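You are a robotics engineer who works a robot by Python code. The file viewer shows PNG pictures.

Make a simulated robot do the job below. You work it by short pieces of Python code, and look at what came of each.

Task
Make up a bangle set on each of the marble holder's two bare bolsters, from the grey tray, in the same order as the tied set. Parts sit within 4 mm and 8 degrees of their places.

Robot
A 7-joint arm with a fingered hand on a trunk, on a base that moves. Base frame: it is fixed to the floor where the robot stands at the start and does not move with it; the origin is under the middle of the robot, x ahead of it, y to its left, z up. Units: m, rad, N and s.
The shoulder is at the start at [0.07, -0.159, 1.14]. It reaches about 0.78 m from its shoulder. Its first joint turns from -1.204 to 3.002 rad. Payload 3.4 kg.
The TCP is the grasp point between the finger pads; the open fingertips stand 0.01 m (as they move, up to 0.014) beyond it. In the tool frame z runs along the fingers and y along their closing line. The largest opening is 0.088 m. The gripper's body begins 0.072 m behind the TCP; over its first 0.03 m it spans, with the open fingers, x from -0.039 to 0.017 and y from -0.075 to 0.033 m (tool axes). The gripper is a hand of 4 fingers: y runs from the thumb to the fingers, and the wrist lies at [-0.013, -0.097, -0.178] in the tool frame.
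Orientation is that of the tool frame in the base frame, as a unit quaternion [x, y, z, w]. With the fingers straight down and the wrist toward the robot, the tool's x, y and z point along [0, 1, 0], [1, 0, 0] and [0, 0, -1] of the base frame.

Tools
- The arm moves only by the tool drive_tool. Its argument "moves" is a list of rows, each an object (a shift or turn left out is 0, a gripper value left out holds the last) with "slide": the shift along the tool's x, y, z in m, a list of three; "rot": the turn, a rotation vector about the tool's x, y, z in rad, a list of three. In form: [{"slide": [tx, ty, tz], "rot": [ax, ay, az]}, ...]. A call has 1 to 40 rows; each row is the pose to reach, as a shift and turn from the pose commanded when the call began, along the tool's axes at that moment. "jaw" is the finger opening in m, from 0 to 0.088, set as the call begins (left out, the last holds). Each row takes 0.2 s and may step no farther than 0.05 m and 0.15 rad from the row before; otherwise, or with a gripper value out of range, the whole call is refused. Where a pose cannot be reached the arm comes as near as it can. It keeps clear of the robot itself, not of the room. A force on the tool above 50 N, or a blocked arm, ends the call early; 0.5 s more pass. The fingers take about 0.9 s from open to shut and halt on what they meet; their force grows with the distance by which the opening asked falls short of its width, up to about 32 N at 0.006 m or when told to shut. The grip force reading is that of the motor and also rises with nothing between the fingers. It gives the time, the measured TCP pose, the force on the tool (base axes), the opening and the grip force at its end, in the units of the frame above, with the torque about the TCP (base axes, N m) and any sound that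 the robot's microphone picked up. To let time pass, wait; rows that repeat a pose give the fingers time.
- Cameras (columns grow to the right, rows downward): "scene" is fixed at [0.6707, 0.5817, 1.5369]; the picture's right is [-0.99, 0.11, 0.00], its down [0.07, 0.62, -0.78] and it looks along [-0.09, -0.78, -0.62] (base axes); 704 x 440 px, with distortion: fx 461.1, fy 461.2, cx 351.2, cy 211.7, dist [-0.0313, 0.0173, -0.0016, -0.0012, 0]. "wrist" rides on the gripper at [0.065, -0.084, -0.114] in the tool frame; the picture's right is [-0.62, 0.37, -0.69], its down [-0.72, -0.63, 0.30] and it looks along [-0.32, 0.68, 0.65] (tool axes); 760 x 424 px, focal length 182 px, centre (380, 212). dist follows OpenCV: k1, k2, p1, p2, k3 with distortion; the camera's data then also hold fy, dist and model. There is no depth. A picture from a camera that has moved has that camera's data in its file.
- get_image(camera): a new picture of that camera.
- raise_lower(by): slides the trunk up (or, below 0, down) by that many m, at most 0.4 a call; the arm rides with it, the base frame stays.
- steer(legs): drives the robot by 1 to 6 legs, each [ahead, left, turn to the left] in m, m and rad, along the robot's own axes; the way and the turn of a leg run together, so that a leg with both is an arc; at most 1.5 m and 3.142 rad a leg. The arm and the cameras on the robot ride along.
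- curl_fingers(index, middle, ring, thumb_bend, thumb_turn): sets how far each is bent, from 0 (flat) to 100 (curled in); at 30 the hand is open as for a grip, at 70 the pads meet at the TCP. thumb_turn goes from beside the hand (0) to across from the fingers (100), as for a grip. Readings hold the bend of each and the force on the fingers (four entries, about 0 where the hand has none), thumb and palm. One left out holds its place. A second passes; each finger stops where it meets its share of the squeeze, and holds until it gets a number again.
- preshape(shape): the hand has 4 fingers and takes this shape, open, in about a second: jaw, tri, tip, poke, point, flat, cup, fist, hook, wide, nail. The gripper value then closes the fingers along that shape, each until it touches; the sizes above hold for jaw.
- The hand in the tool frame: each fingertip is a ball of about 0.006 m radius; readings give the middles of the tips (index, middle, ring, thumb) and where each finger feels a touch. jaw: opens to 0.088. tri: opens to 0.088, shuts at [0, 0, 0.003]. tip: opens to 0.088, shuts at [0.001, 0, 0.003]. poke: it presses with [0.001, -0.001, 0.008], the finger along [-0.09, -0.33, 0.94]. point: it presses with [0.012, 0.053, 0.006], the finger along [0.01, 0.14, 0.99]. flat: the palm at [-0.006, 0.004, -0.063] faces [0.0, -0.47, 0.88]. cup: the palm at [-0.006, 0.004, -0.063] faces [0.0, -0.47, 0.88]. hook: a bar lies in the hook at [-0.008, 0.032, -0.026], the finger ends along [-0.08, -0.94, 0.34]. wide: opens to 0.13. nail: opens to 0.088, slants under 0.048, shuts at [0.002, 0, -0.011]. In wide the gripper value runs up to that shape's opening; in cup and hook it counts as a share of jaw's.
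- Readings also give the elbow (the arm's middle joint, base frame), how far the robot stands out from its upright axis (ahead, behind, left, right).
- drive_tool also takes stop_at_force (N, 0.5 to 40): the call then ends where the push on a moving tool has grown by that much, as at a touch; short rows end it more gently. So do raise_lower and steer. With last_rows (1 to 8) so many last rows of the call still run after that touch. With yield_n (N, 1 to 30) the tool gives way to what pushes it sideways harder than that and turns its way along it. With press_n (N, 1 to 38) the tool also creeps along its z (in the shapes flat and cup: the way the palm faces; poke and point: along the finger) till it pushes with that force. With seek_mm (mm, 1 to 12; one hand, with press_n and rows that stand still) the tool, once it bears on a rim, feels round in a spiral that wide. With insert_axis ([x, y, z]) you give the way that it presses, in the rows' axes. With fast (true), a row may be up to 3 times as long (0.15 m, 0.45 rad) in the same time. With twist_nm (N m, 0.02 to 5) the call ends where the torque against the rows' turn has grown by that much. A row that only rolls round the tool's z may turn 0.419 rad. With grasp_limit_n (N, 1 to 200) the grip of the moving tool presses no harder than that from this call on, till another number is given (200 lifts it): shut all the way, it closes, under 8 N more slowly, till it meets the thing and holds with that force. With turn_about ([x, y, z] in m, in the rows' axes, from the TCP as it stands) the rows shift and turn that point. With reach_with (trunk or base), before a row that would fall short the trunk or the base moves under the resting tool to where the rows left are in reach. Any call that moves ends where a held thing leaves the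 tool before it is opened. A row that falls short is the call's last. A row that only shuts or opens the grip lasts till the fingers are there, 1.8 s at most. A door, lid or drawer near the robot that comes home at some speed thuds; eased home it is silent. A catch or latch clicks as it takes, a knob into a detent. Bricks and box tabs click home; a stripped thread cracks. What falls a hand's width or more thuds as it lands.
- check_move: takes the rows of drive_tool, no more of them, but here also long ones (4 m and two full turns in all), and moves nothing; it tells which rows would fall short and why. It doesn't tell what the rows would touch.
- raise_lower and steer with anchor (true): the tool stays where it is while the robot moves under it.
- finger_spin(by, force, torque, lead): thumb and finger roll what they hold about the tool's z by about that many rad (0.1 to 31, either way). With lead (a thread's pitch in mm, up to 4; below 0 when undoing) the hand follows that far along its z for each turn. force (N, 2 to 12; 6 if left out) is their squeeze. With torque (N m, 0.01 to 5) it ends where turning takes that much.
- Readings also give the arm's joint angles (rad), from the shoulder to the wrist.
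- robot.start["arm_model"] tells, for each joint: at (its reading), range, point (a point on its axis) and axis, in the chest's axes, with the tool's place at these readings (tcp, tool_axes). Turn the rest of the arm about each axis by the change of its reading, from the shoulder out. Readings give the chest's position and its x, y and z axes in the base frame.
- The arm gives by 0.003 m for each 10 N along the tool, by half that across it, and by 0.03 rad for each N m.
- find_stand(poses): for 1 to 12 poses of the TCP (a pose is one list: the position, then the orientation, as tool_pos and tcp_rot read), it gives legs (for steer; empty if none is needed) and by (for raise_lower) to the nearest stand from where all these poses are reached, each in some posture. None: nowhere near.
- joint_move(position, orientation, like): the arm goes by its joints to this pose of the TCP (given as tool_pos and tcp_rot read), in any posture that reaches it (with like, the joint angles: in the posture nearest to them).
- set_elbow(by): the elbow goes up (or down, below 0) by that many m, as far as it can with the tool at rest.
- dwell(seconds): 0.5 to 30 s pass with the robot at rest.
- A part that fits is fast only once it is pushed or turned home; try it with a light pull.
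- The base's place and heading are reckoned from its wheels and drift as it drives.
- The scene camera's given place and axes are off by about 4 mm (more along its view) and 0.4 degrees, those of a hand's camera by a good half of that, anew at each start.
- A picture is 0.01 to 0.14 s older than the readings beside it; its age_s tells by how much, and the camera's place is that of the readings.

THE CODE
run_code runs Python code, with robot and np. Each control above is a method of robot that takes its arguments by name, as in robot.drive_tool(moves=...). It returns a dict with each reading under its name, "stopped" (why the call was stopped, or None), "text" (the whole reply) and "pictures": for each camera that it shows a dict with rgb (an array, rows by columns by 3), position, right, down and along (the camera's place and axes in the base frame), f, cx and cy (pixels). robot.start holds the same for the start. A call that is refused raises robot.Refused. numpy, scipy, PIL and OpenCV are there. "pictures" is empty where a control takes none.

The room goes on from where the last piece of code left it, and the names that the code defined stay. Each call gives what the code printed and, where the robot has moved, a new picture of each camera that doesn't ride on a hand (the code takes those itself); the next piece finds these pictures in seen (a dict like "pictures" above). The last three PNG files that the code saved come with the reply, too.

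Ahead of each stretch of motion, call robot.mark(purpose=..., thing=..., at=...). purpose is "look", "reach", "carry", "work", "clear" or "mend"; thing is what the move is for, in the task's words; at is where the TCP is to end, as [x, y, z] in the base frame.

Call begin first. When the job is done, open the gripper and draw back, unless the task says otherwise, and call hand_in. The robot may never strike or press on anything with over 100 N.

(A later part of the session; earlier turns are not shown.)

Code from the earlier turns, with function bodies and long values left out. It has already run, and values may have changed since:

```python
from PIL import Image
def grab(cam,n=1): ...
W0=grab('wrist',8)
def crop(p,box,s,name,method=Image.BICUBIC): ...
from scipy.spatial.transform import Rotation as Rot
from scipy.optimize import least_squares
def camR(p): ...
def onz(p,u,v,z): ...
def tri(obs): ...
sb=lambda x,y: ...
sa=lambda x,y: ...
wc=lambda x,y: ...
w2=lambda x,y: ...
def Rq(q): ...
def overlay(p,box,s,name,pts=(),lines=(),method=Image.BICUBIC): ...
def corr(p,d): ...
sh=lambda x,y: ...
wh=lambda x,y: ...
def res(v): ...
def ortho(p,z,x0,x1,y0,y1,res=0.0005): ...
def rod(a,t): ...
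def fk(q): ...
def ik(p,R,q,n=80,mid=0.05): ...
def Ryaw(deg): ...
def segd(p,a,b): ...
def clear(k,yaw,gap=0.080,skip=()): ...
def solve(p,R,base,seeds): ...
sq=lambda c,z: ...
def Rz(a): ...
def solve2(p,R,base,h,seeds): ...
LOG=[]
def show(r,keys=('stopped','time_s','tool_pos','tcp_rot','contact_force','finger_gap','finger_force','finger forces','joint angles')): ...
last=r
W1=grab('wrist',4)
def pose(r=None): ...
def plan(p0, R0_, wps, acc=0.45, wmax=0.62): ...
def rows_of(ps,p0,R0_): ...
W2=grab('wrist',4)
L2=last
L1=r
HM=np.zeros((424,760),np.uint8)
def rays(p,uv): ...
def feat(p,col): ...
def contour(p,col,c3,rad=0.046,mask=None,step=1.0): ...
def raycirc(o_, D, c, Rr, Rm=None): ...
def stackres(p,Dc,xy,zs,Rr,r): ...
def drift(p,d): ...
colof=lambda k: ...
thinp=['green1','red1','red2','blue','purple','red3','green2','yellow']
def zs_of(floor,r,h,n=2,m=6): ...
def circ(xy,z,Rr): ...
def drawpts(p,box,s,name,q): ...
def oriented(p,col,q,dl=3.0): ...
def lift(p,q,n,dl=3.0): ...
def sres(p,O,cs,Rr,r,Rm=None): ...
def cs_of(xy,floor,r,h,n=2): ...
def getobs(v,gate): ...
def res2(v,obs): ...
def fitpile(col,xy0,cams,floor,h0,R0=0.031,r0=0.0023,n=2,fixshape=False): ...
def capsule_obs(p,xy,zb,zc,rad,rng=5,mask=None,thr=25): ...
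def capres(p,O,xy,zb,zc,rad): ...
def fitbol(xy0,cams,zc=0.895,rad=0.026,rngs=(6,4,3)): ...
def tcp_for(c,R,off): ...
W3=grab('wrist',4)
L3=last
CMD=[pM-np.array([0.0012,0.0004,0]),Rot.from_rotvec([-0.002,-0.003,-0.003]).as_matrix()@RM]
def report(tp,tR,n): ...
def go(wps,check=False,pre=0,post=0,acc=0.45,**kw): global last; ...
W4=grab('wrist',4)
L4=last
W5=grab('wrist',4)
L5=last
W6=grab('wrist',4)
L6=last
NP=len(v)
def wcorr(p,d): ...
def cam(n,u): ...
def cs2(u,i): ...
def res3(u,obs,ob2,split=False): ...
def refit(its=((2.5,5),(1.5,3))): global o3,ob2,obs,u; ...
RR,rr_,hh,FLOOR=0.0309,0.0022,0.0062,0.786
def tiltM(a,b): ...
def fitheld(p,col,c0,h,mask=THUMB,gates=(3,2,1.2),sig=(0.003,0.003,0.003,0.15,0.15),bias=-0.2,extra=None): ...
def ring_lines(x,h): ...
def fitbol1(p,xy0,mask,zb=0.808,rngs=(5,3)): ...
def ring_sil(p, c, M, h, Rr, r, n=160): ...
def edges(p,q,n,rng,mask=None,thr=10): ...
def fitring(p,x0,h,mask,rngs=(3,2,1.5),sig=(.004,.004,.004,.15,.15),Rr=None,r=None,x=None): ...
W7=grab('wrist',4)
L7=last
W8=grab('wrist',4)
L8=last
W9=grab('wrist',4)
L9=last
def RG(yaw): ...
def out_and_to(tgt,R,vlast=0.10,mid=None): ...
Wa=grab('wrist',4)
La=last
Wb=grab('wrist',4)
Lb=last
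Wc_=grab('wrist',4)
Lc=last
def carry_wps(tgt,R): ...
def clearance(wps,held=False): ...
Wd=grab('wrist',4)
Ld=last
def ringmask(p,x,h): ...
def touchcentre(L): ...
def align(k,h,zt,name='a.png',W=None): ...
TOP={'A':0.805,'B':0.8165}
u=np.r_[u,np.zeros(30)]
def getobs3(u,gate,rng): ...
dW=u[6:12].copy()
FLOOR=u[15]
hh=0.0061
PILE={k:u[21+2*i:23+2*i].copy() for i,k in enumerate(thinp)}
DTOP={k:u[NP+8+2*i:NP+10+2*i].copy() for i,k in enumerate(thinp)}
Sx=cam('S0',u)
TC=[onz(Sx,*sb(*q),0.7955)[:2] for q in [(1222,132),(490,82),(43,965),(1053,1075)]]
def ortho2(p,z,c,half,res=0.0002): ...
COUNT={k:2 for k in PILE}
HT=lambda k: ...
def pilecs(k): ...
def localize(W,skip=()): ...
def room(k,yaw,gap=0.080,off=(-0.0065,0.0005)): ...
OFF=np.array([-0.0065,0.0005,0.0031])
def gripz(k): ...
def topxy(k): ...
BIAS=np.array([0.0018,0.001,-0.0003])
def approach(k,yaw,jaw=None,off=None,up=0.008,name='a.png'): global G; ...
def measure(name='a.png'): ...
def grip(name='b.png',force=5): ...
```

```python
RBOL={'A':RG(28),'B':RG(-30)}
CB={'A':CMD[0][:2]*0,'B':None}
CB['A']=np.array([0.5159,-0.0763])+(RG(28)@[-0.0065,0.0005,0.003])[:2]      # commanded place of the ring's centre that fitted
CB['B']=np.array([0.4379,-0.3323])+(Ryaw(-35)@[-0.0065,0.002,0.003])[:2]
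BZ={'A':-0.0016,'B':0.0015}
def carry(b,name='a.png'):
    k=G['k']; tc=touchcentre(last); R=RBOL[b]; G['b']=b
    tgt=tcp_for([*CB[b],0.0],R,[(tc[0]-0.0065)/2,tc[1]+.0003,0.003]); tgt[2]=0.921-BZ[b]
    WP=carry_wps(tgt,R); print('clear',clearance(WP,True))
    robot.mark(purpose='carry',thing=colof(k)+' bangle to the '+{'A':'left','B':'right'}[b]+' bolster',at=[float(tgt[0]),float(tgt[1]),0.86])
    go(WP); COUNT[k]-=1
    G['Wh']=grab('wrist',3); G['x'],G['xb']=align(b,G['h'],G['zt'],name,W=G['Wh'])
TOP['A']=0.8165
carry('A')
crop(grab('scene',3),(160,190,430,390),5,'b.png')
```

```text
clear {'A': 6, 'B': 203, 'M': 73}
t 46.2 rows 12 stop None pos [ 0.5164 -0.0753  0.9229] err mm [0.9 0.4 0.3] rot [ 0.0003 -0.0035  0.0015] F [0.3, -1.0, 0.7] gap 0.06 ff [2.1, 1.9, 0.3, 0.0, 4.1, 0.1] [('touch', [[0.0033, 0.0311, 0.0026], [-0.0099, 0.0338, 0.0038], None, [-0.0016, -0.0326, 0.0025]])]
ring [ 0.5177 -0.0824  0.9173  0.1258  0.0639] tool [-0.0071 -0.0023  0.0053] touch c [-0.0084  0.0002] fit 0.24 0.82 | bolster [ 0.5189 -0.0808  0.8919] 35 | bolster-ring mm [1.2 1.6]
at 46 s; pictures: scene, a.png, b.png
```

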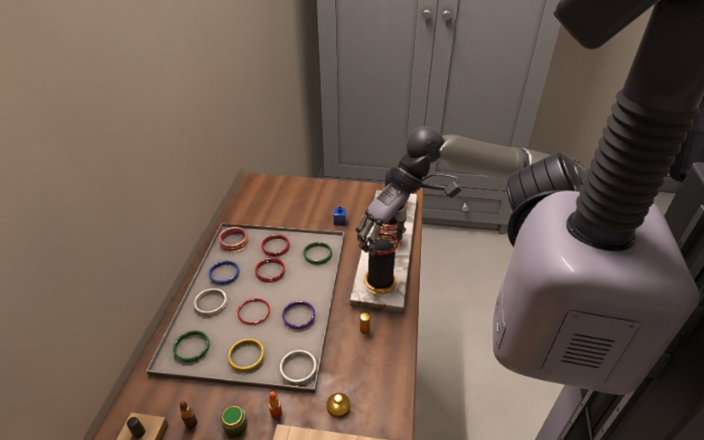

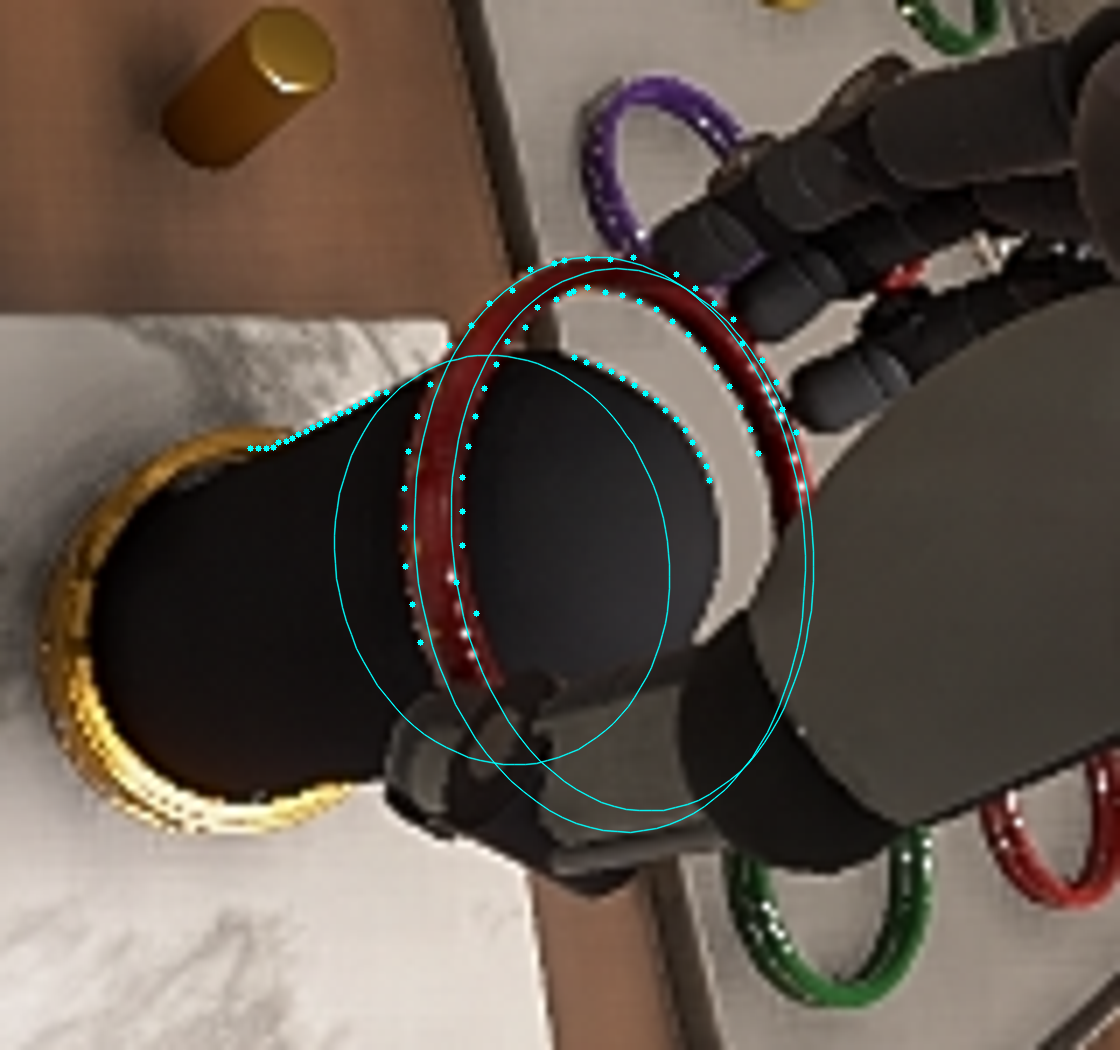

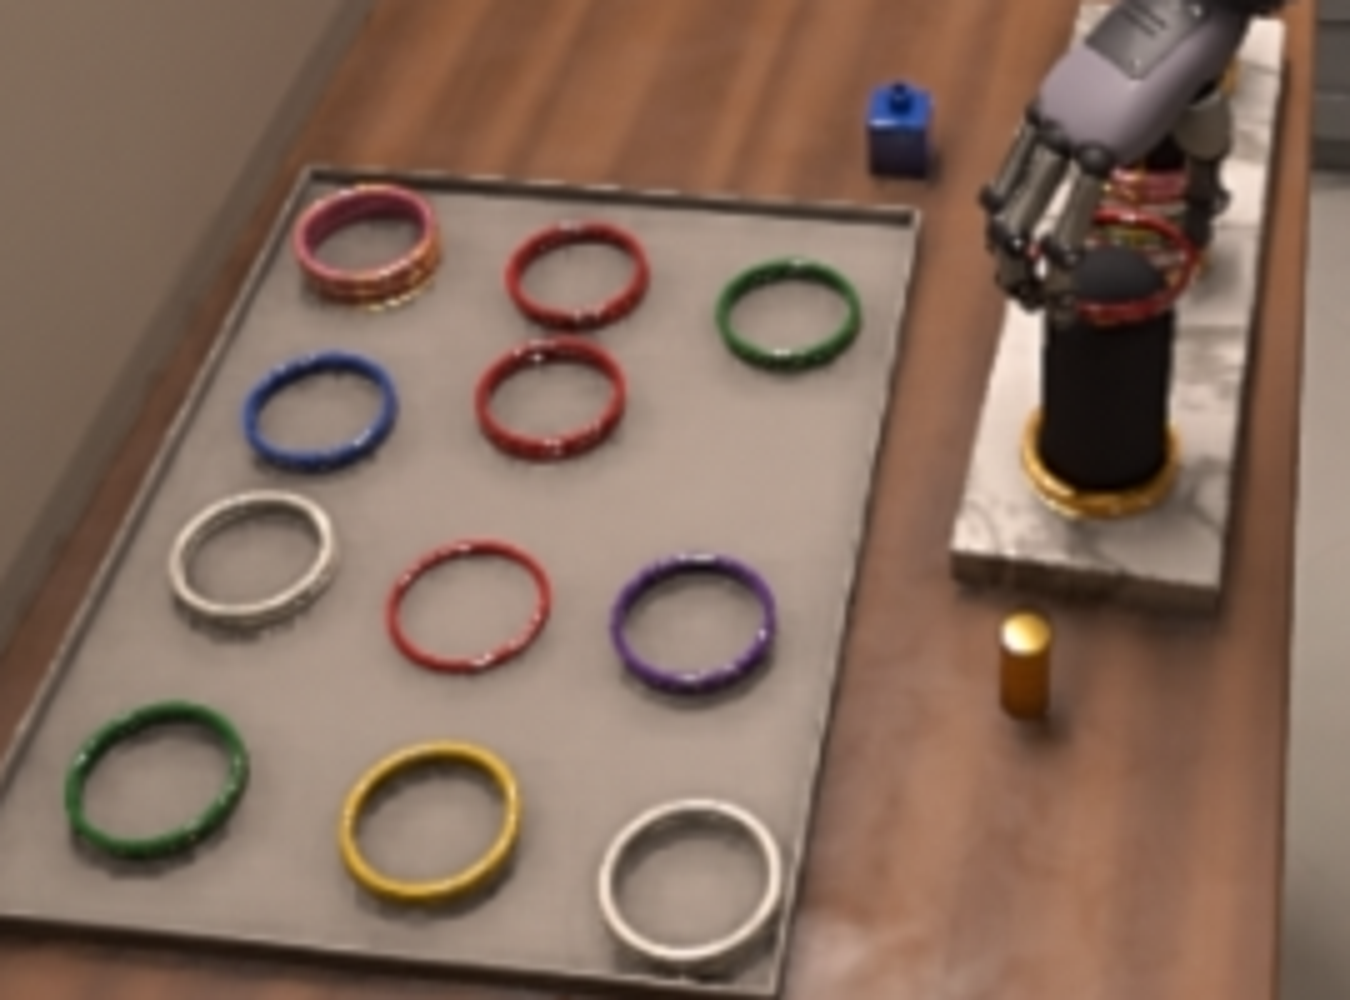

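```python
def lower(d=None,zrel=0.861,name='c.png',jaw=0.080,R=None):
    b=G['b']; d=(G['xb'][:2]-G['x'][:2])*0.65 if d is None else np.array(d); R=CMD[1] if R is None else R
    c=CMD[0][:2]+d; zend=zrel-(pose()[0][2]-CMD[0][2])
    go([([*c,CMD[0][2]-0.012],R,0.04,0.005),([*c,zend],R,0.06,0)])
    G['Wl']=grab('wrist',2); ok=(not last['stopped']) and max(last['finger forces'])>1 and np.linalg.norm(last['contact_force'])<4
    ims=[G['Wl']['rgb'][180:330,270:440]]
    if ok:
        robot.mark(purpose='clear',thing=colof(G['k'])+' bangle on the bolster',at=[float(a) for a in pose()[0]])
        go([],pre=1,jaw=jaw); G['Wr']=grab('wrist',2); ims.append(G['Wr']['rgb'][180:330,270:440]); TOP[b]+=G['h']
    im=np.hstack(ims); Image.fromarray(im).resize((im.shape[1]*5,750),Image.BICUBIC).save(name); return ok
lower()
```

```text
t 49.0 rows 6 stop None pos [ 0.518  -0.0729  0.8614] err mm [1.8 1.8 0.7] rot [-0.0025 -0.0042  0.0015] F [-1.4, -0.3, -0.5] gap 0.0596 ff [1.7, 1.2, 0.3, 0.0, 4.6, 0.0] [('touch', [[0.0034, 0.0306, 0.0034], [-0.0099, 0.0331, 0.0036], None, [-0.0012, -0.0315, 0.0029]])]
t 50.3 rows 1 stop None pos [ 0.5171 -0.0728  0.8607] err mm [0.9 1.9 0. ] rot [-0.0015 -0.0024 -0.0002] F [-0.7, -0.5, 0.3] gap 0.0788 ff [0.1, 0.0, 0.0, 0.1, 0.0, 0.0] [('mean force', [-0.45, -0.1, -0.09])]
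at 50 s; pictures: scene, c.png
```

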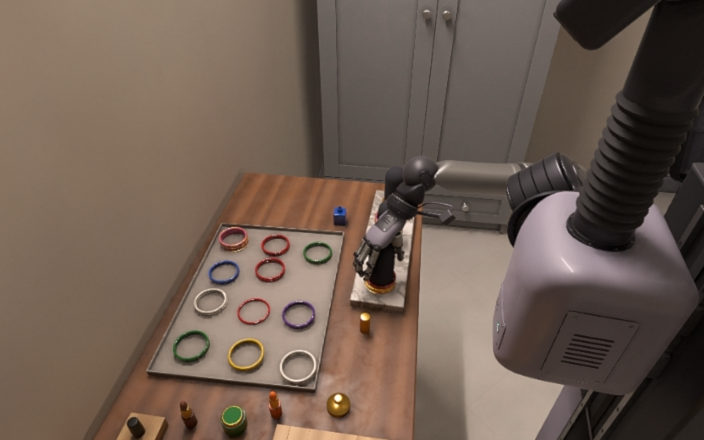

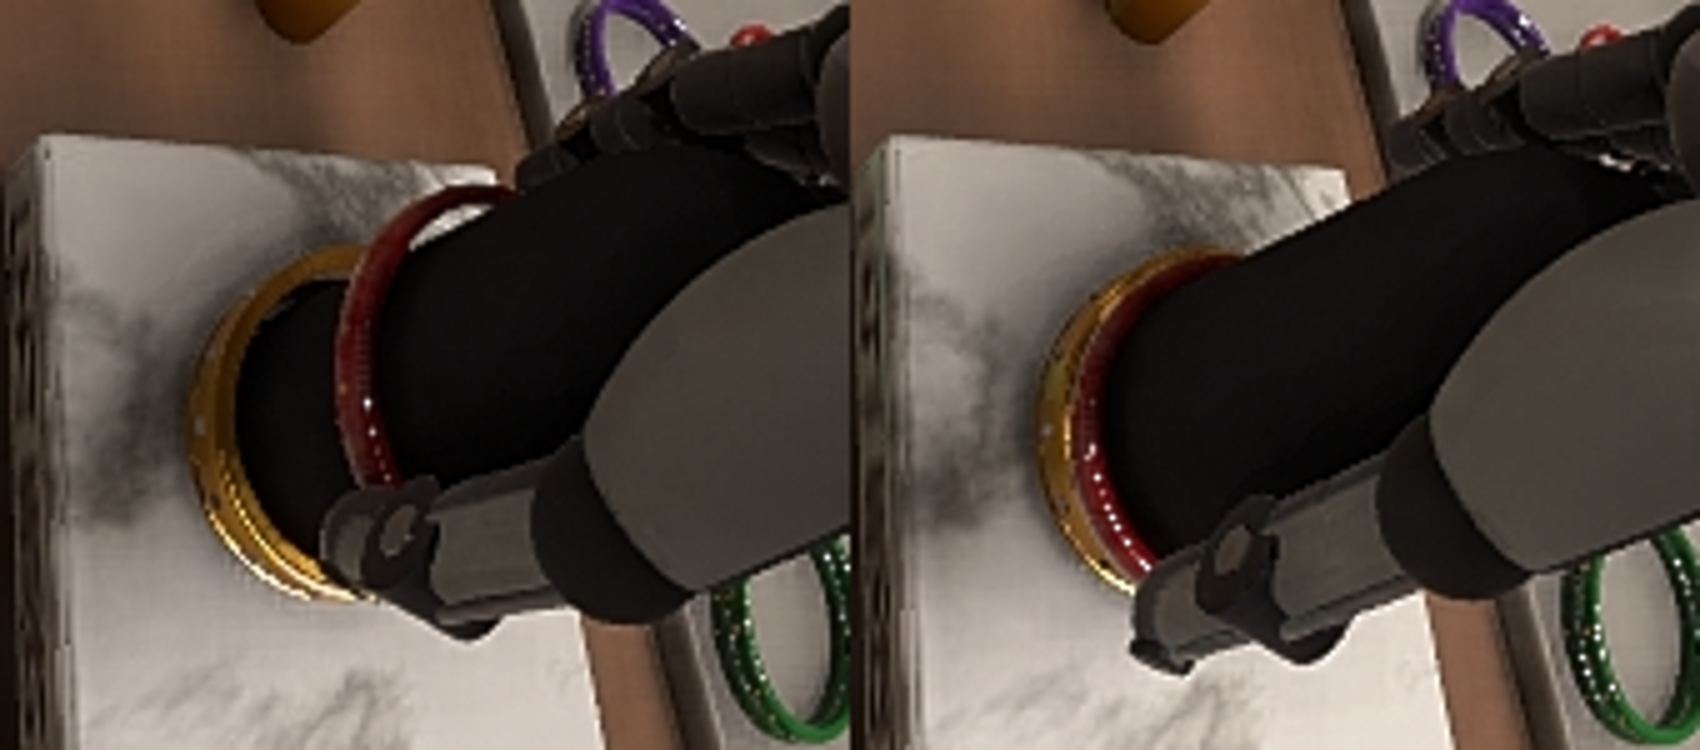

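```python
dn=np.array([-0.10,-0.02,1.]); dn/=np.linalg.norm(dn)
RT=Rot.align_vectors([[0,0,1.]],[dn])[0].as_matrix()
OFF=np.array([-0.007,0.0005,0.0026])
RBOL={'A':RG(28),'B':RG(-30)}
def gripz(k):
    n=COUNT[k]; h=HT(k); return max(FLOOR+(n-.5)*h,FLOOR+0.0053)
for y in (-60,-45,-30,-15): print(y,room('red3',y))
approach('red3',-30)
```

```text
-60 [16 29 36 27]
-45 [ 9 18 29 25]
-30 [ 8 11 18 14]
-15 [13  9  9  8]
room [ 8 11 18 15] clear {'A': 10, 'B': 177, 'M': 73}
t 54.7 rows 17 stop None pos [ 0.7906 -0.0425  0.801 ] err mm [ 2.5  1.5 -1.7] rot [ 0.0016 -0.0034 -0.0053] F [0.2, 0.0, -0.4] gap 0.0783 ff [0.0, 0.0, 0.0, 0.0, 0.0, 0.1] []
loc mm [-0.5  1.6 -0.1] [-0.0003  0.0006  0.0004] {'green1': 105, 'red1': 50, 'red2': 99, 'purple': 176, 'green2': 214, 'yellow': 502} | ring-map mm [-0.6  0.5] 0.28 0.84 | move mm [-0.7 -1.6 -6.5]
at 55 s; pictures: scene, a.png
```

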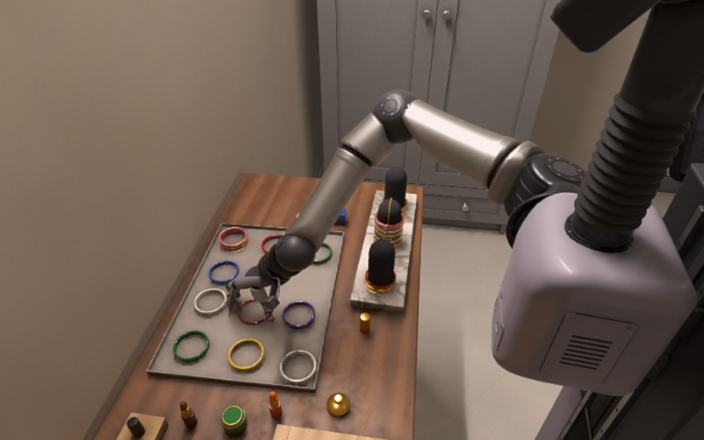

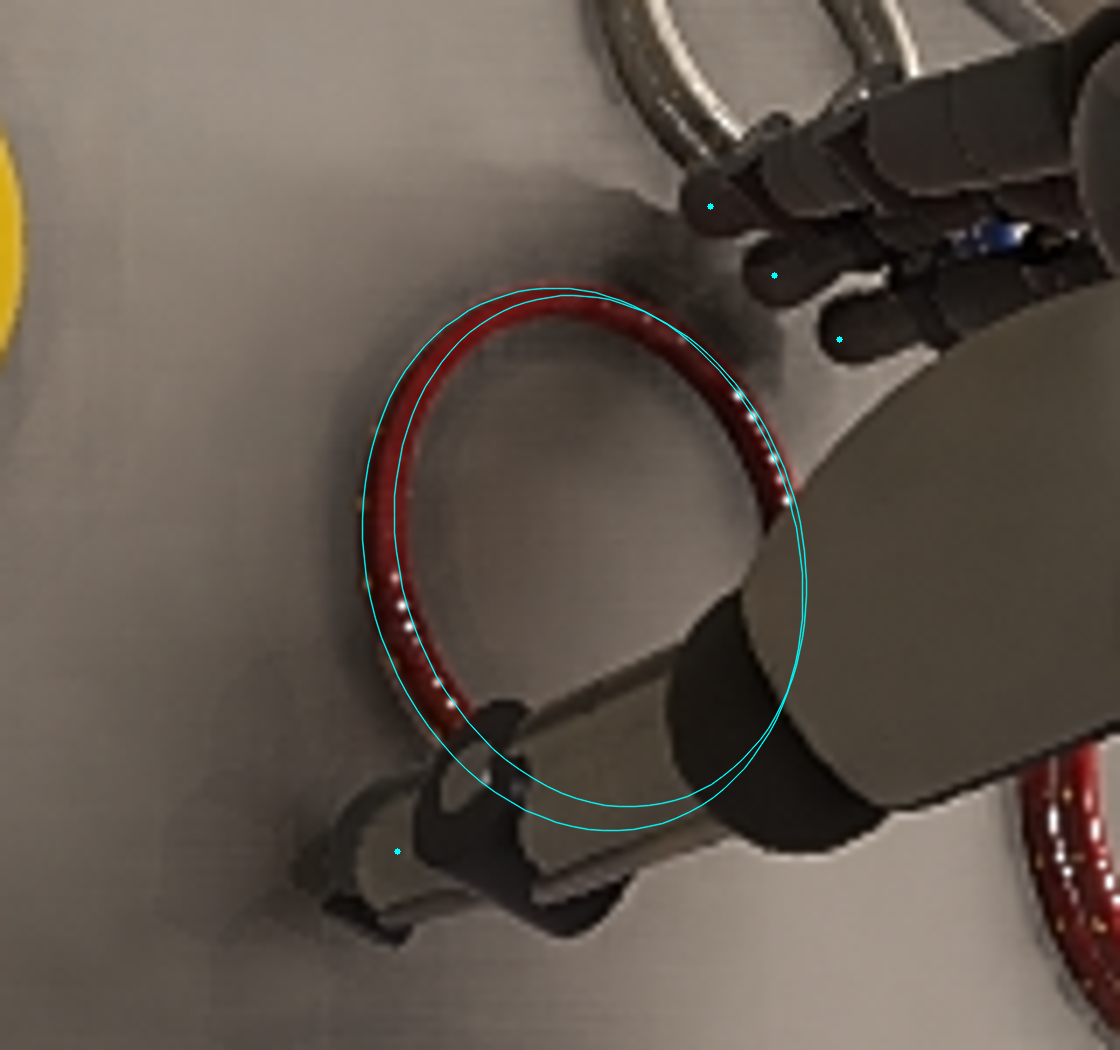

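```python
def grip(name='b.png',force=5):
    k=G['k']; h=G['h']; zgoal=pose()[0][2]+G['d'][2]
    go([(CMD[0]+G['d']+[0,0,-0.0006],CMD[1],0.025,0)])
    e=pose()[0][2]-zgoal; print('z off goal mm',round(e*1000,1))
    if e>0.0011 and max(last['finger forces'])<0.4: go([(CMD[0]+[0,0,-e],CMD[1],0.02,0)])
    go([],pre=1,jaw=0.0,grasp_limit_n=force)
    P,Rm=pose()
    G['zt']=float((P[2]+G['loc'][2])-(FLOOR+(COUNT[k]-.5)*h))-0.0007
    print('ring z in tool',round(G['zt'],4),'touch centre',touchcentre(last),last['fingertips'])
    G['Wg']=grab('wrist',3); crop(G['Wg'],(300,190,430,320),6,name)
grip()
```

```text
t 55.6 rows 2 stop None pos [ 0.79   -0.0442  0.796 ] err mm [2.5 1.4 0.4] rot [ 0.0016 -0.0034 -0.0053] F [0.4, -0.3, 0.1] gap 0.0783 ff [0.0, 0.1, 0.0, 0.1, 0.1, 0.0] []
z off goal mm 1.5
t 56.8 rows 1 stop None pos [ 0.7889 -0.0444  0.7936] err mm [ 1.4  1.2 -0.5] rot [-0.0047 -0.0047 -0.0038] F [0.0, 0.6, 3.9] gap 0.078 ff [0.0, 2.8, 0.0, 0.0, 0.4, 0.0] [('touch', [None, [-0.0125, 0.0482, 0.0104], None, None])]
t 57.7 rows 1 stop None pos [ 0.7886 -0.0439  0.7938] err mm [ 1.1  1.7 -0.3] rot [ 0.0005 -0.0017 -0.0035] F [-0.6, 0.1, 3.8] gap 0.0601 ff [0.9, 1.9, 0.0, 0.1, 3.6, 0.0] [('mean force', [-0.18, 0.03, 3.6]), ('touch', [[0.0045, 0.0307, 0.005], [-0.0115, 0.0386, 0.0081], None, [-0.0023, -0.0378, 0.0059]])]
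ring z in tool 0.0041 touch centre [-0.0075  0.0001] [[0.0048, 0.0352, 0.0034], [-0.0088, 0.038, 0.0027], [-0.0228, 0.0376, 0.0], [0.0007, -0.0379, 0.0026]]
at 58 s; pictures: scene, b.png
```

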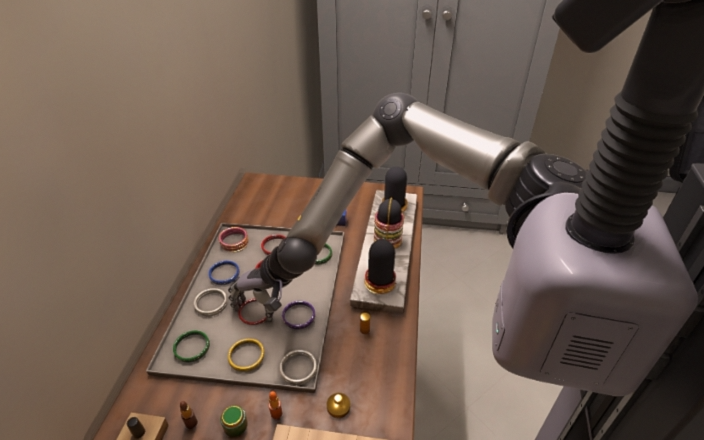

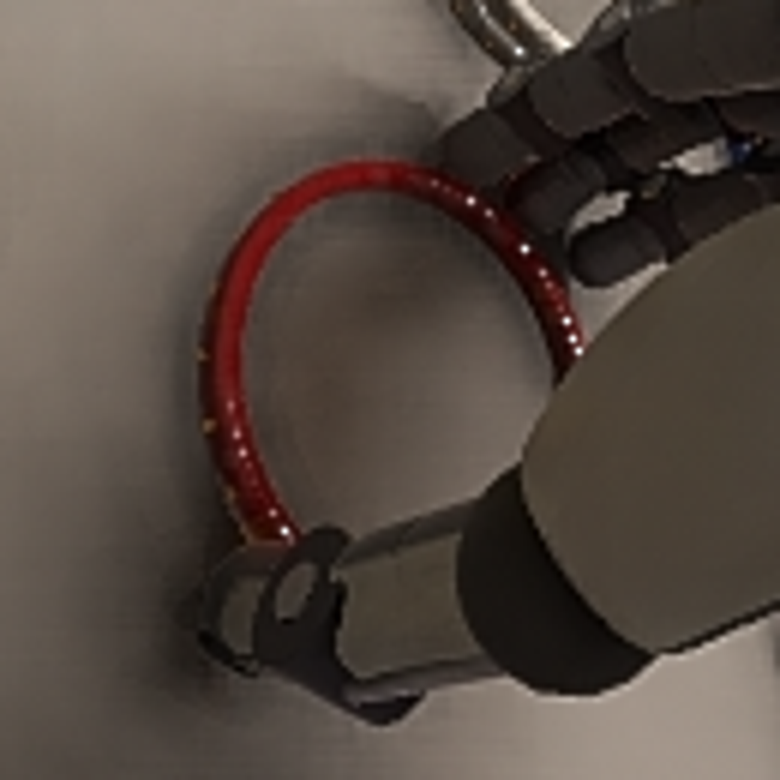

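```python
robot.mark(purpose='carry',thing='red bangle to the right bolster',at=[0.441,-0.33,0.86])
go([(CMD[0]+[0,0,0.002],CMD[1],0.005,0.001),(CMD[0]+[0,0,0.014],CMD[1],0.035,0)],acc=0.1)
print(last['fingertips'])
crop(grab('wrist',2),(300,190,430,320),6,'b.png')
```

```text
t 60.0 rows 5 stop None pos [ 0.789  -0.0445  0.8062] err mm [ 1.5  1.1 -1.9] rot [ 0.0005 -0.0017 -0.0035] F [-1.1, 0.2, -0.4] gap 0.0537 ff [0.2, 3.4, 0.1, 0.0, 3.3, 0.0] [('touch', [None, [-0.0071, 0.0391, 0.0101], None, [-0.0007, -0.0269, 0.0037]])]
[[0.0055, 0.0277, 0.0032], [-0.0102, 0.0374, 0.0039], [-0.0232, 0.033, -0.0003], [0.0001, -0.032, 0.0038]]
at 60 s; pictures: scene, b.png
```

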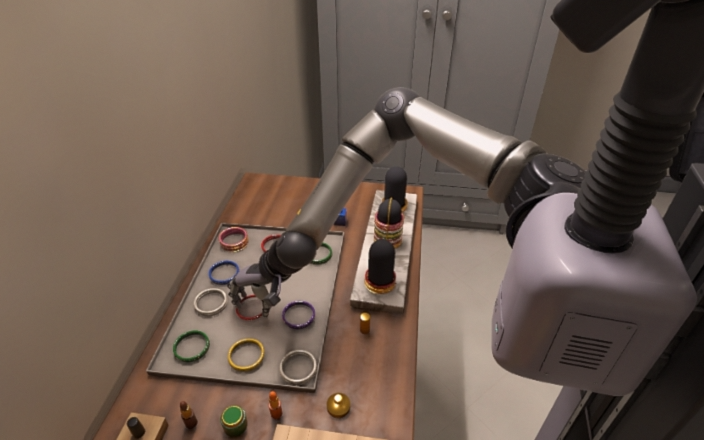

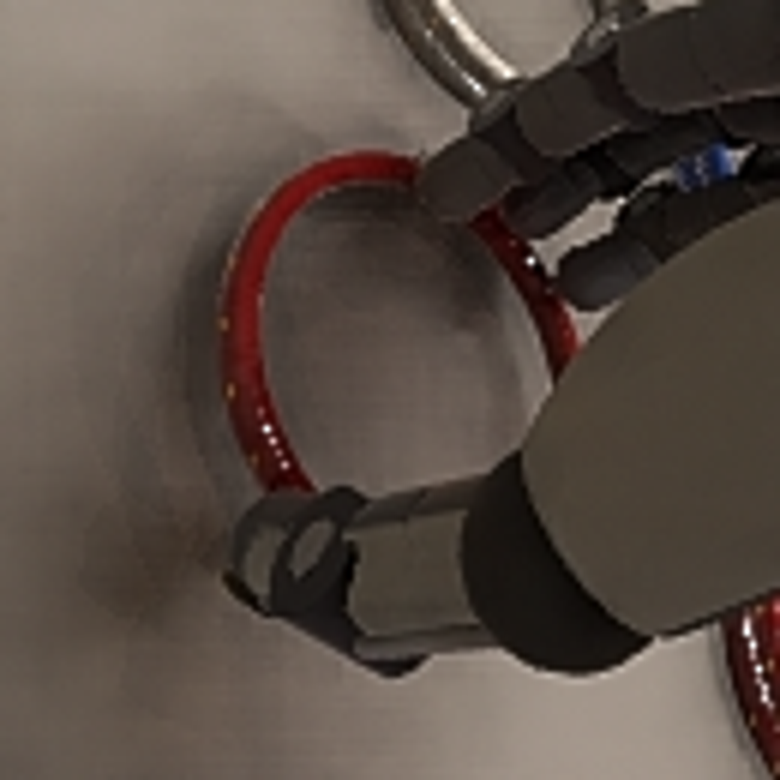

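```python
robot.mark(purpose='mend',thing='red bangle, weakly held: set down and grip anew',at=[0.789,-0.0445,0.798])
go([(CMD[0]+[0,0,-0.0085],CMD[1],0.02,0)])
c=CMD[0]+CMD[1]@np.array([0.002,0.005,0]); c[2]=CMD[0][2]+0.001
go([(c,CMD[1],0.02,0)],pre=3,jaw=0.080)
PILE['red3']=(pose()[0]+pose()[1]@OFF)[:2]+[-0.0005,0.0016]; DTOP['red3']*=0
measure()
```

```text
t 61.0 rows 3 stop None pos [ 0.7899 -0.0456  0.7989] err mm [ 2.4 -0.  -0.7] rot [ 0.0005 -0.0017 -0.0035] F [-0.2, 0.2, 0.2] gap 0.0537 ff [0.1, 3.3, 0.0, 0.0, 3.1, 0.0] [('touch', [None, [-0.0072, 0.0389, 0.0102], None, [-0.0015, -0.0273, 0.0028]])]
t 63.5 rows 5 stop None pos [ 0.7947 -0.045   0.8006] err mm [ 1.9  1.4 -0. ] rot [ 0.0005 -0.0017 -0.0035] F [-0.2, 0.4, 0.4] gap 0.0807 ff [0.1, 0.0, 0.0, 0.1, 0.0, 0.0] []
loc mm [-0.8 -0.7  1.5] [-0.0019  0.0016  0.0021] {'green1': 81, 'red1': 48, 'red2': 110, 'purple': 160, 'green2': 230, 'yellow': 536} | ring-map mm [-1.3 -2.4] 0.25 0.92 | move mm [-1.  -0.1 -7.7]
at 63 s; pictures: scene, a.png
```

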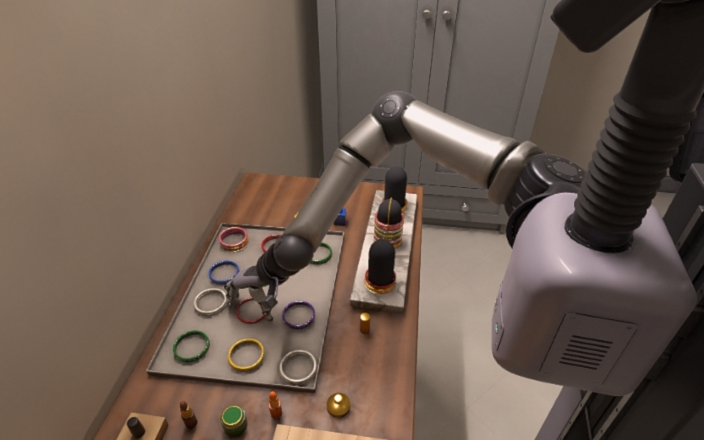

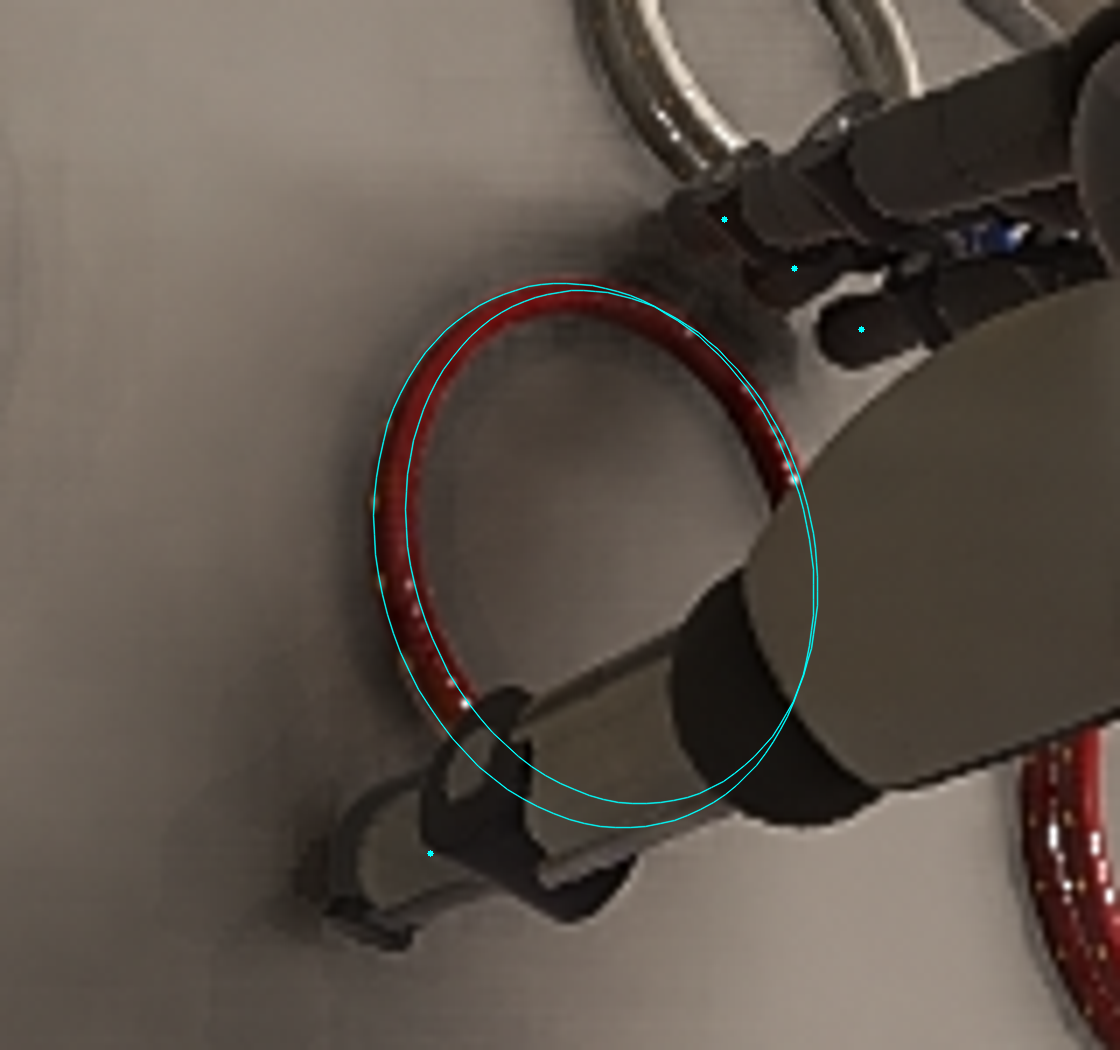

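```python
prs=[(W0,robot.start),(W1,L1),(W2,L2),(W3,L3),(W4,L4),(W5,L5),(W6,L6),(W7,L7),(W8,L8),(W9,L9),(Wa,La),(Wb,Lb),(Wc_,Lc),(Wd,Ld),(G['W'],last)]
ms=[];rs=[]
for W,L in prs:
    P,Rm=pose(L); m=Rm.T@(W['position']-P); ms.append(m); rs.append(Rm.T@camR(W).T)
MR=Rot.from_matrix(np.array(rs)).mean().as_matrix(); MP=np.median(ms,0); print(MP,MR.T)
def ppose(W):
    Rm=camR(W).T@MR.T; return W['position']-Rm@MP,Rm
for W,L in prs:
    P,Rm=pose(L); P2,R2=ppose(W); print(((P2-P)*1000).round(1),Rot.from_matrix(R2@Rm.T).as_rotvec().round(4),W['age_s'])
for i in range(3):
    w=robot.get_image(camera='wrist'); print(w['text'],ppose(w['pictures']['wrist'])[0])
print(CMD[0])
```

```text
[ 0.0649 -0.0839 -0.1137] [[-0.6199  0.3674 -0.6933]
 [-0.7142 -0.6301  0.3048]
 [-0.3249  0.6841  0.653 ]]
[-0.4 -0.1  0.7] [-0.0004  0.0009  0.0023] 0.042
[ 2.3 -0.8  0.7] [-0.0022 -0.      0.0006] 0.014
[0.1 1.7 0.8] [0.0011 0.0011 0.0001] 0.041
[ 1.4  0.8 -0. ] [-0.001   0.0008 -0.0016] 0.03
[ 1.4  0.7 -0. ] [ 0.0008  0.0014 -0.0012] 0.019
[-0.7 -0.   0.6] [ 0.0004 -0.0009 -0.0005] 0.024
[-0.9 -0.  -0.3] [-0.0006 -0.0008 -0.0009] 0.036
[-0.1 -0.2 -0.6] [-0.0015  0.0005 -0.0003] 0.046
[-0.4  0.1 -0.4] [-0.0007 -0.0013 -0.0021] 0.017
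[ 0.2 -0.   1.4] [ 0.0029 -0.0002 -0.0008] 0.021
[ 0.2 -0.1 -0.1] [ 0.001  -0.0003 -0.0011] 0.035
[-0.7  0.7 -0. ] [-0.001  -0.0015  0.0011] 0.042
[-0.6  0.7 -0. ] [-0.0003 -0.0014  0.0047] 0.046
[-0.3  1.2  1.7] [-0.0016  0.0001  0.001 ] 0.045
[ 0.6  1.  -1.9] [ 0.0014 -0.0008 -0.0013] 0.015
taken [ 0.7953 -0.044   0.7987]
taken [ 0.7953 -0.044   0.7987]
taken [ 0.7953 -0.044   0.7987]
[ 0.7928 -0.0464  0.8006]
at 63 s; pictures: none, as the robot has not moved
```

```python
dn=np.array([-0.015,-0.007,1.]); dn/=np.linalg.norm(dn)
RT=Rot.align_vectors([[0,0,1.]],[dn])[0].as_matrix()
RBOL={'A':RG(28),'B':RG(-30)}
OFF=np.array([-0.001,-0.0005,0.0032]); TF=0.784
def gripz(k):
    n=COUNT[k]; h=HT(k)
    if h>.008: return max(TF+(n-.5)*h,TF+0.0078)
    return TF+(0.0103 if n==2 else 0.0074)
def localize(W,skip=()):
    p0=corr(W,dW); P=ppose(W)[0]; x=np.zeros(6)
    def pc(x):
        q=wcorr(p0,x); q['position']=Rot.from_rotvec(x[3:]).as_matrix()@(p0['position']-P)+P+x[:3]; return q
    ks=[k for k in thinp if COUNT[k]>0 and k not in skip]; Os={}
    for k in ks:
        q=contour(p0,colof(k),[*PILE[k],0.79],mask=HM,step=1.5)
        if len(q)>10: Os[k]=oriented(p0,colof(k),q,2.0)
    for g in (4,2,1.2):
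        p=pc(x); ob={k:O[np.abs(sres(p,O,pilecs(k),RR,rr_)+.26)<g] for k,O in Os.items() if len(O)}; ob={k:O for k,O in ob.items() if len(O)>8}
        def f(x):
            p=pc(x); e=np.concatenate([sres(p,O,pilecs(k),RR,rr_)+.26 for k,O in ob.items()]+[[0]])/.5
            return np.r_[np.sign(e)*np.sqrt(2*(np.sqrt(1+e*e)-1))*.4,x/[.0012,.0012,.001,.0015,.0015,.0015]]
        oo=least_squares(f,x,x_scale=.001); x=oo.x
    return x,pc(x),{k:len(O) for k,O in ob.items()}
def measure(name='a.png'):
    k=G['k']; W=grab('wrist',3); x,p,ob=localize(W,skip=(k,) if COUNT[k]==1 else ()); P,Rm=ppose(W); H=COUNT[k]*HT(k); wide=HT(k)>.008
    xr,Q,med,fr=fitring(p,[*(PILE[k] if COUNT[k]==2 else topxy(k)),FLOOR+H/2,0,0],H,HM,rngs=(4,2.5,1.5),sig=(.004,.004,.0001,.002,.002),Rr=.0312 if wide else None,r=.0025 if wide else None)
    xy=xr[:2]+(DTOP[k]/2 if COUNT[k]==2 else 0); Pt=P+x[:3]
    G['d']=tcp_for([*xy,gripz(k)],G['R'],G['off'])-Pt; G['W']=W; G['Pt']=Pt; G['bias']=Pt-CMD[0]
    print('true',Pt,'true-cmd',(G['bias']*1000).round(1),'true-reading',((Pt-pose()[0])*1000).round(1),ob,'| ring-map mm',((xy-topxy(k))*1000).round(1),round(med,2),round(fr,2),'| move mm',(G['d']*1000).round(1))
    overlay(p,(280,180,440,330),6,name,lines=[circ(xy,FLOOR+H,RR),circ(xy,FLOOR+H-HT(k)/2,RR+rr_)],pts=[np.array(last['fingertips'])@Rm.T+Pt])
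def touchcentre(L):
    T=np.array([t for t in (L.get('touch') or []) if t])
    if len(T)<2: return None
    return least_squares(lambda c:np.r_[(np.linalg.norm(T[:,:2]-c,axis=1)-0.0328)/.0006,(c-[-0.002,0])/.0025],[-0.002,0.]).x
def close3():
    global last
    last=robot.curl_fingers(index=55,middle=55,thumb_bend=55); LOG.append({k:v for k,v in last.items() if k!='pictures'}); report(*CMD,0)
    print('bend',last['bend'],'tips',last['fingertips'],'motor',last['finger_force'],'centre',touchcentre(last))
def feel(d,R):
    p0=CMD[0].copy(); c=p0+d; b=pose()[0]-p0
    go([(c+[0,0,0.0015],R,0.02,0.001),(c+[0,0,-0.003],R,0.005,0)],stop_at_force=1.5)
    if last['stopped']: CMD[:]=[np.array([c[0],c[1],pose()[0][2]]),R]
G['R']=RG(-30); G['off']=OFF; measure()
feel(G['d'],G['R'])
```

```text
true [ 0.7944 -0.0446  0.8001] true-cmd [ 1.6  1.7 -0.5] true-reading [-0.3  0.4 -0.5] {'green1': 81, 'red1': 51, 'red2': 110, 'purple': 163, 'green2': 230, 'yellow': 536} | ring-map mm [-1.3 -2.4] 0.27 0.92 | move mm [-3.5 -6.6 -5.5]
STOPPED time_s: 65.4
tool_pos: [0.7925, -0.0525, 0.7935]
tcp_rot: [0.867, 0.499, 0.007, 0.001]
contact_force: [0.2, 0.3, 0.6]
torque: [0.01, 0.0, -0.01]
finger_gap: 0.0804
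finger_force: 0.0
shape: jaw
bend: [35.0, 34.0, 34.0, 33.0, 98.0]
finger forces: [0.0, 0.3, 0.0, 0.0, 0.1, 0.1]
fingertips: [[0.0044, 0.0425, 0.0043], [-0.009, 0.0464, 0.0037], [-0.0222, 0.0456, 0.0006], [-0.0004, -0.0462, 0.0024]]
touch: [-, [-0.0119, 0.0468, 0.0101], -, -]
joint angles: [1.763, 0.538, 0.74, 1.651, -2.346, -0.764, 1.824]
elbow: [0.5044, -0.1198, 1.1651]
joints allow a turn about the tool's z of: [1.92, -2.094]
trunk travel left (down, up): [-0.759, 0.081]
robot x, y, heading: [0.3071, 0.2584, -0.358]
stands out: [0.626, 0.26, 0.26, 0.363]
chest position: [0.3064, 0.2584, 1.136]
chest axes: [[0.936, -0.3521, -0.0007], [0.3521, 0.936, 0.0011], [0.0003, -0.0013, 1.0]]
stopped in row 7: the force on the tool changed by as much as was asked; the commanded pose now lies on the row's line, as far along as the tool got
t 65.4 rows 7 stop stopped in row 7: the force on the tool changed by as much as was asked; the commanded pose now lies on the row's line, as far along as the tool got pos [ 0.7925 -0.0525  0.7935] err mm [3.3 0.5 1.4] rot [-0.0042  0.0005 -0.0027] F [0.2, 0.3, 0.6] gap 0.0804 ff [0.0, 0.3, 0.0, 0.0, 0.1, 0.1] [('touch', [None, [-0.0119, 0.0468, 0.0101], None, None]), ('stopped in row 7', "the force on the tool changed by as much as was asked; the commanded pose now lies on the row's line, as far along as the tool got")]
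at 65 s; pictures: scene, a.png
```

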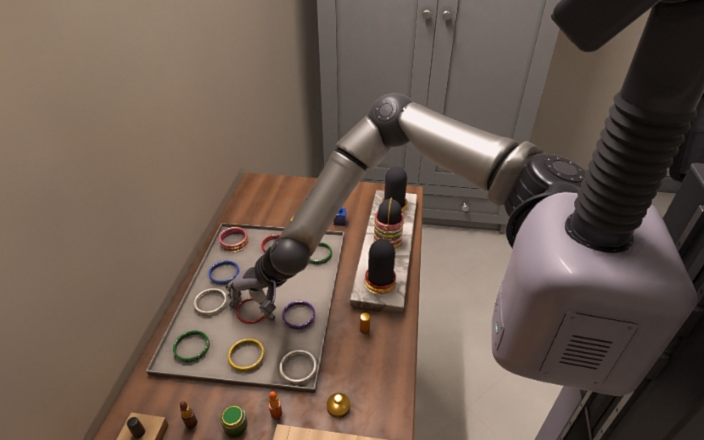

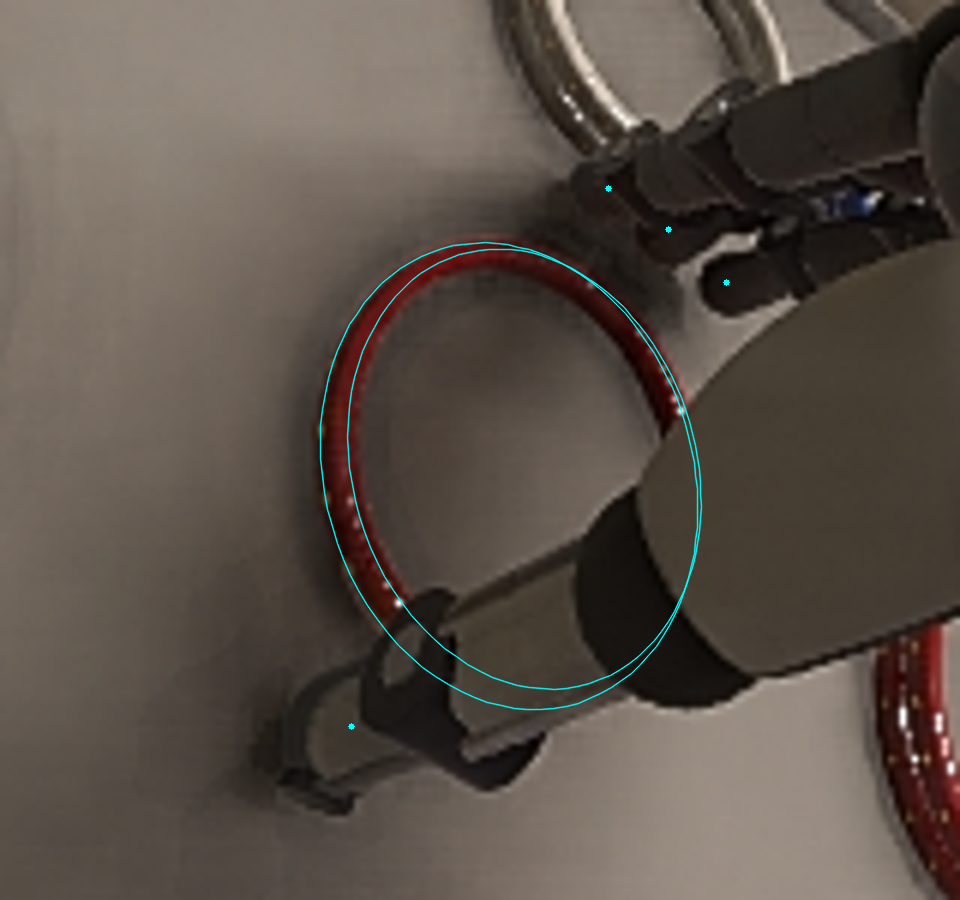

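```python
CMD[0][2]=0.7944
def close3(n=50):
    global last
    last=robot.curl_fingers(index=n,middle=n,thumb_bend=n); LOG.append({k:v for k,v in last.items() if k!='pictures'}); report(*CMD,0)
    print('bend',last['bend'],'tips',last['fingertips'],'motor',last['finger_force'],'centre',touchcentre(last))
close3()
crop(grab('wrist',2),(300,190,430,320),6,'b.png')
```

```text
t 66.5 rows 0 stop None pos [ 0.7928 -0.0526  0.7937] err mm [ 3.6  0.4 -0.7] rot [-0.0032 -0.0013 -0.0045] F [-0.2, -0.5, 0.6] gap 0.067 ff [0.1, 1.9, 0.0, 0.1, 1.6, 0.1] [('mean force', [-0.02, -0.08, 0.27]), ('touch', [None, [-0.0087, 0.0337, 0.0052], None, [0.0007, -0.0331, 0.0043]])]
bend [34.0, 41.0, 34.0, 39.0, 98.0] tips [[0.0051, 0.0437, 0.0039], [-0.0082, 0.0375, 0.0036], [-0.0222, 0.0456, 0.0006], [0.0024, -0.0381, 0.003]] motor 1.0 centre [-0.003   0.0004]
at 67 s; pictures: scene, b.png
```

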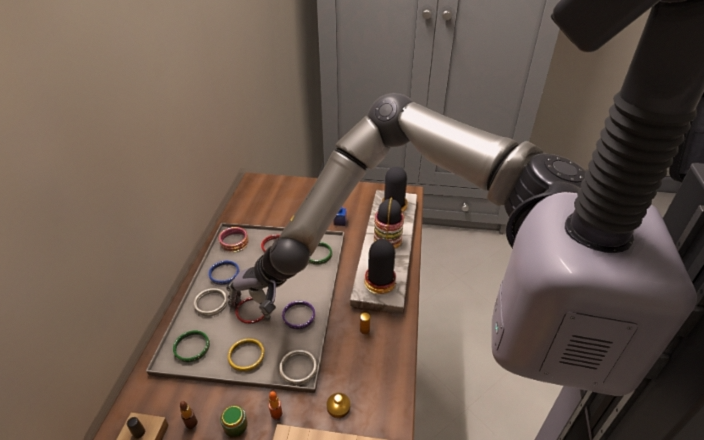

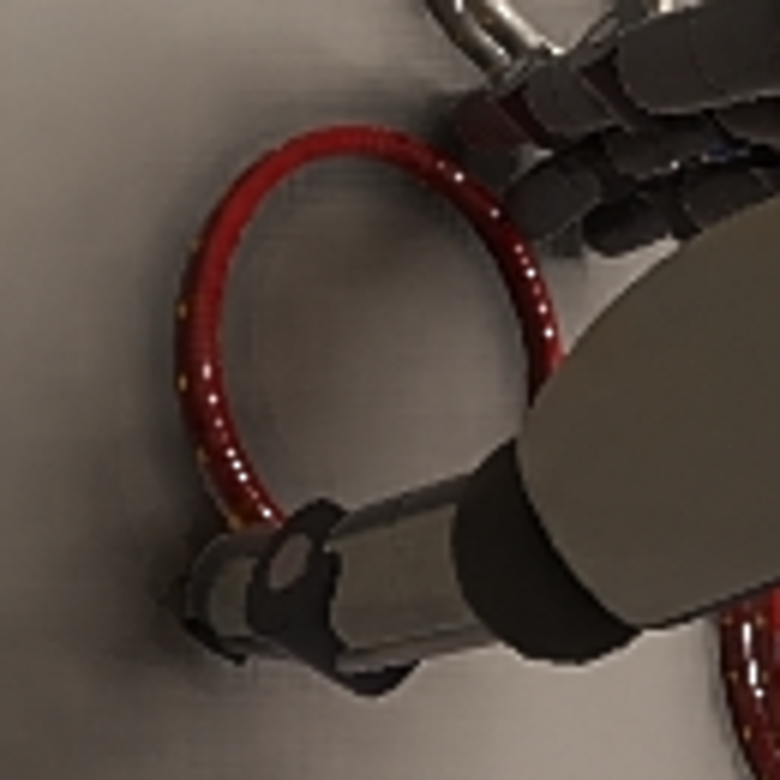

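```python
close3(55)
print(last['text'])
crop(grab('wrist',2),(300,190,430,320),6,'b.png')
```

```text
t 67.4 rows 0 stop None pos [ 0.7919 -0.0516  0.7945] err mm [2.7 1.4 0.1] rot [-0.0032 -0.0013 -0.0045] F [-1.1, 0.5, 1.7] gap 0.0618 ff [0.1, 3.0, 0.0, 0.0, 3.6, 0.0] [('mean force', [0.43, 0.02, 0.7]), ('touch', [None, [-0.0085, 0.0351, 0.0048], None, [0.0008, -0.0321, 0.0045]])]
bend [36.0, 40.0, 34.0, 39.0, 97.0] tips [[0.0058, 0.0411, 0.0053], [-0.0103, 0.0387, 0.0028], [-0.0222, 0.0456, 0.0006], [0.004, -0.0352, 0.0039]] motor 3.3 centre [-0.0031  0.0016]
time_s: 67.4
tool_pos: [0.7919, -0.0516, 0.7945]
tcp_rot: [0.867, 0.498, 0.008, 0.001]
contact_force: [-1.1, 0.5, 1.7]
mean force: [0.43, 0.02, 0.7]
torque: [0.02, 0.0, 0.0]
finger_gap: 0.0618
finger_force: 3.3
shape: fingers
bend: [36.0, 40.0, 34.0, 39.0, 97.0]
finger forces: [0.1, 3.0, 0.0, 0.0, 3.6, 0.0]
fingertips: [[0.0058, 0.0411, 0.0053], [-0.0103, 0.0387, 0.0028], [-0.0222, 0.0456, 0.0006], [0.004, -0.0352, 0.0039]]
touch: [-, [-0.0085, 0.0351, 0.0048], -, [0.0008, -0.0321, 0.0045]]
joint angles: [1.765, 0.538, 0.74, 1.651, -2.342, -0.764, 1.822]
elbow: [0.5044, -0.1198, 1.1651]
trunk travel left (down, up): [-0.759, 0.081]
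robot x, y, heading: [0.3071, 0.2585, -0.358]
stands out: [0.625, 0.26, 0.26, 0.363]
chest position: [0.3064, 0.2585, 1.136]
chest axes: [[0.936, -0.3521, -0.0007], [0.3521, 0.936, 0.001], [0.0003, -0.0012, 1.0]]
at 67 s; pictures: scene, b.png
```

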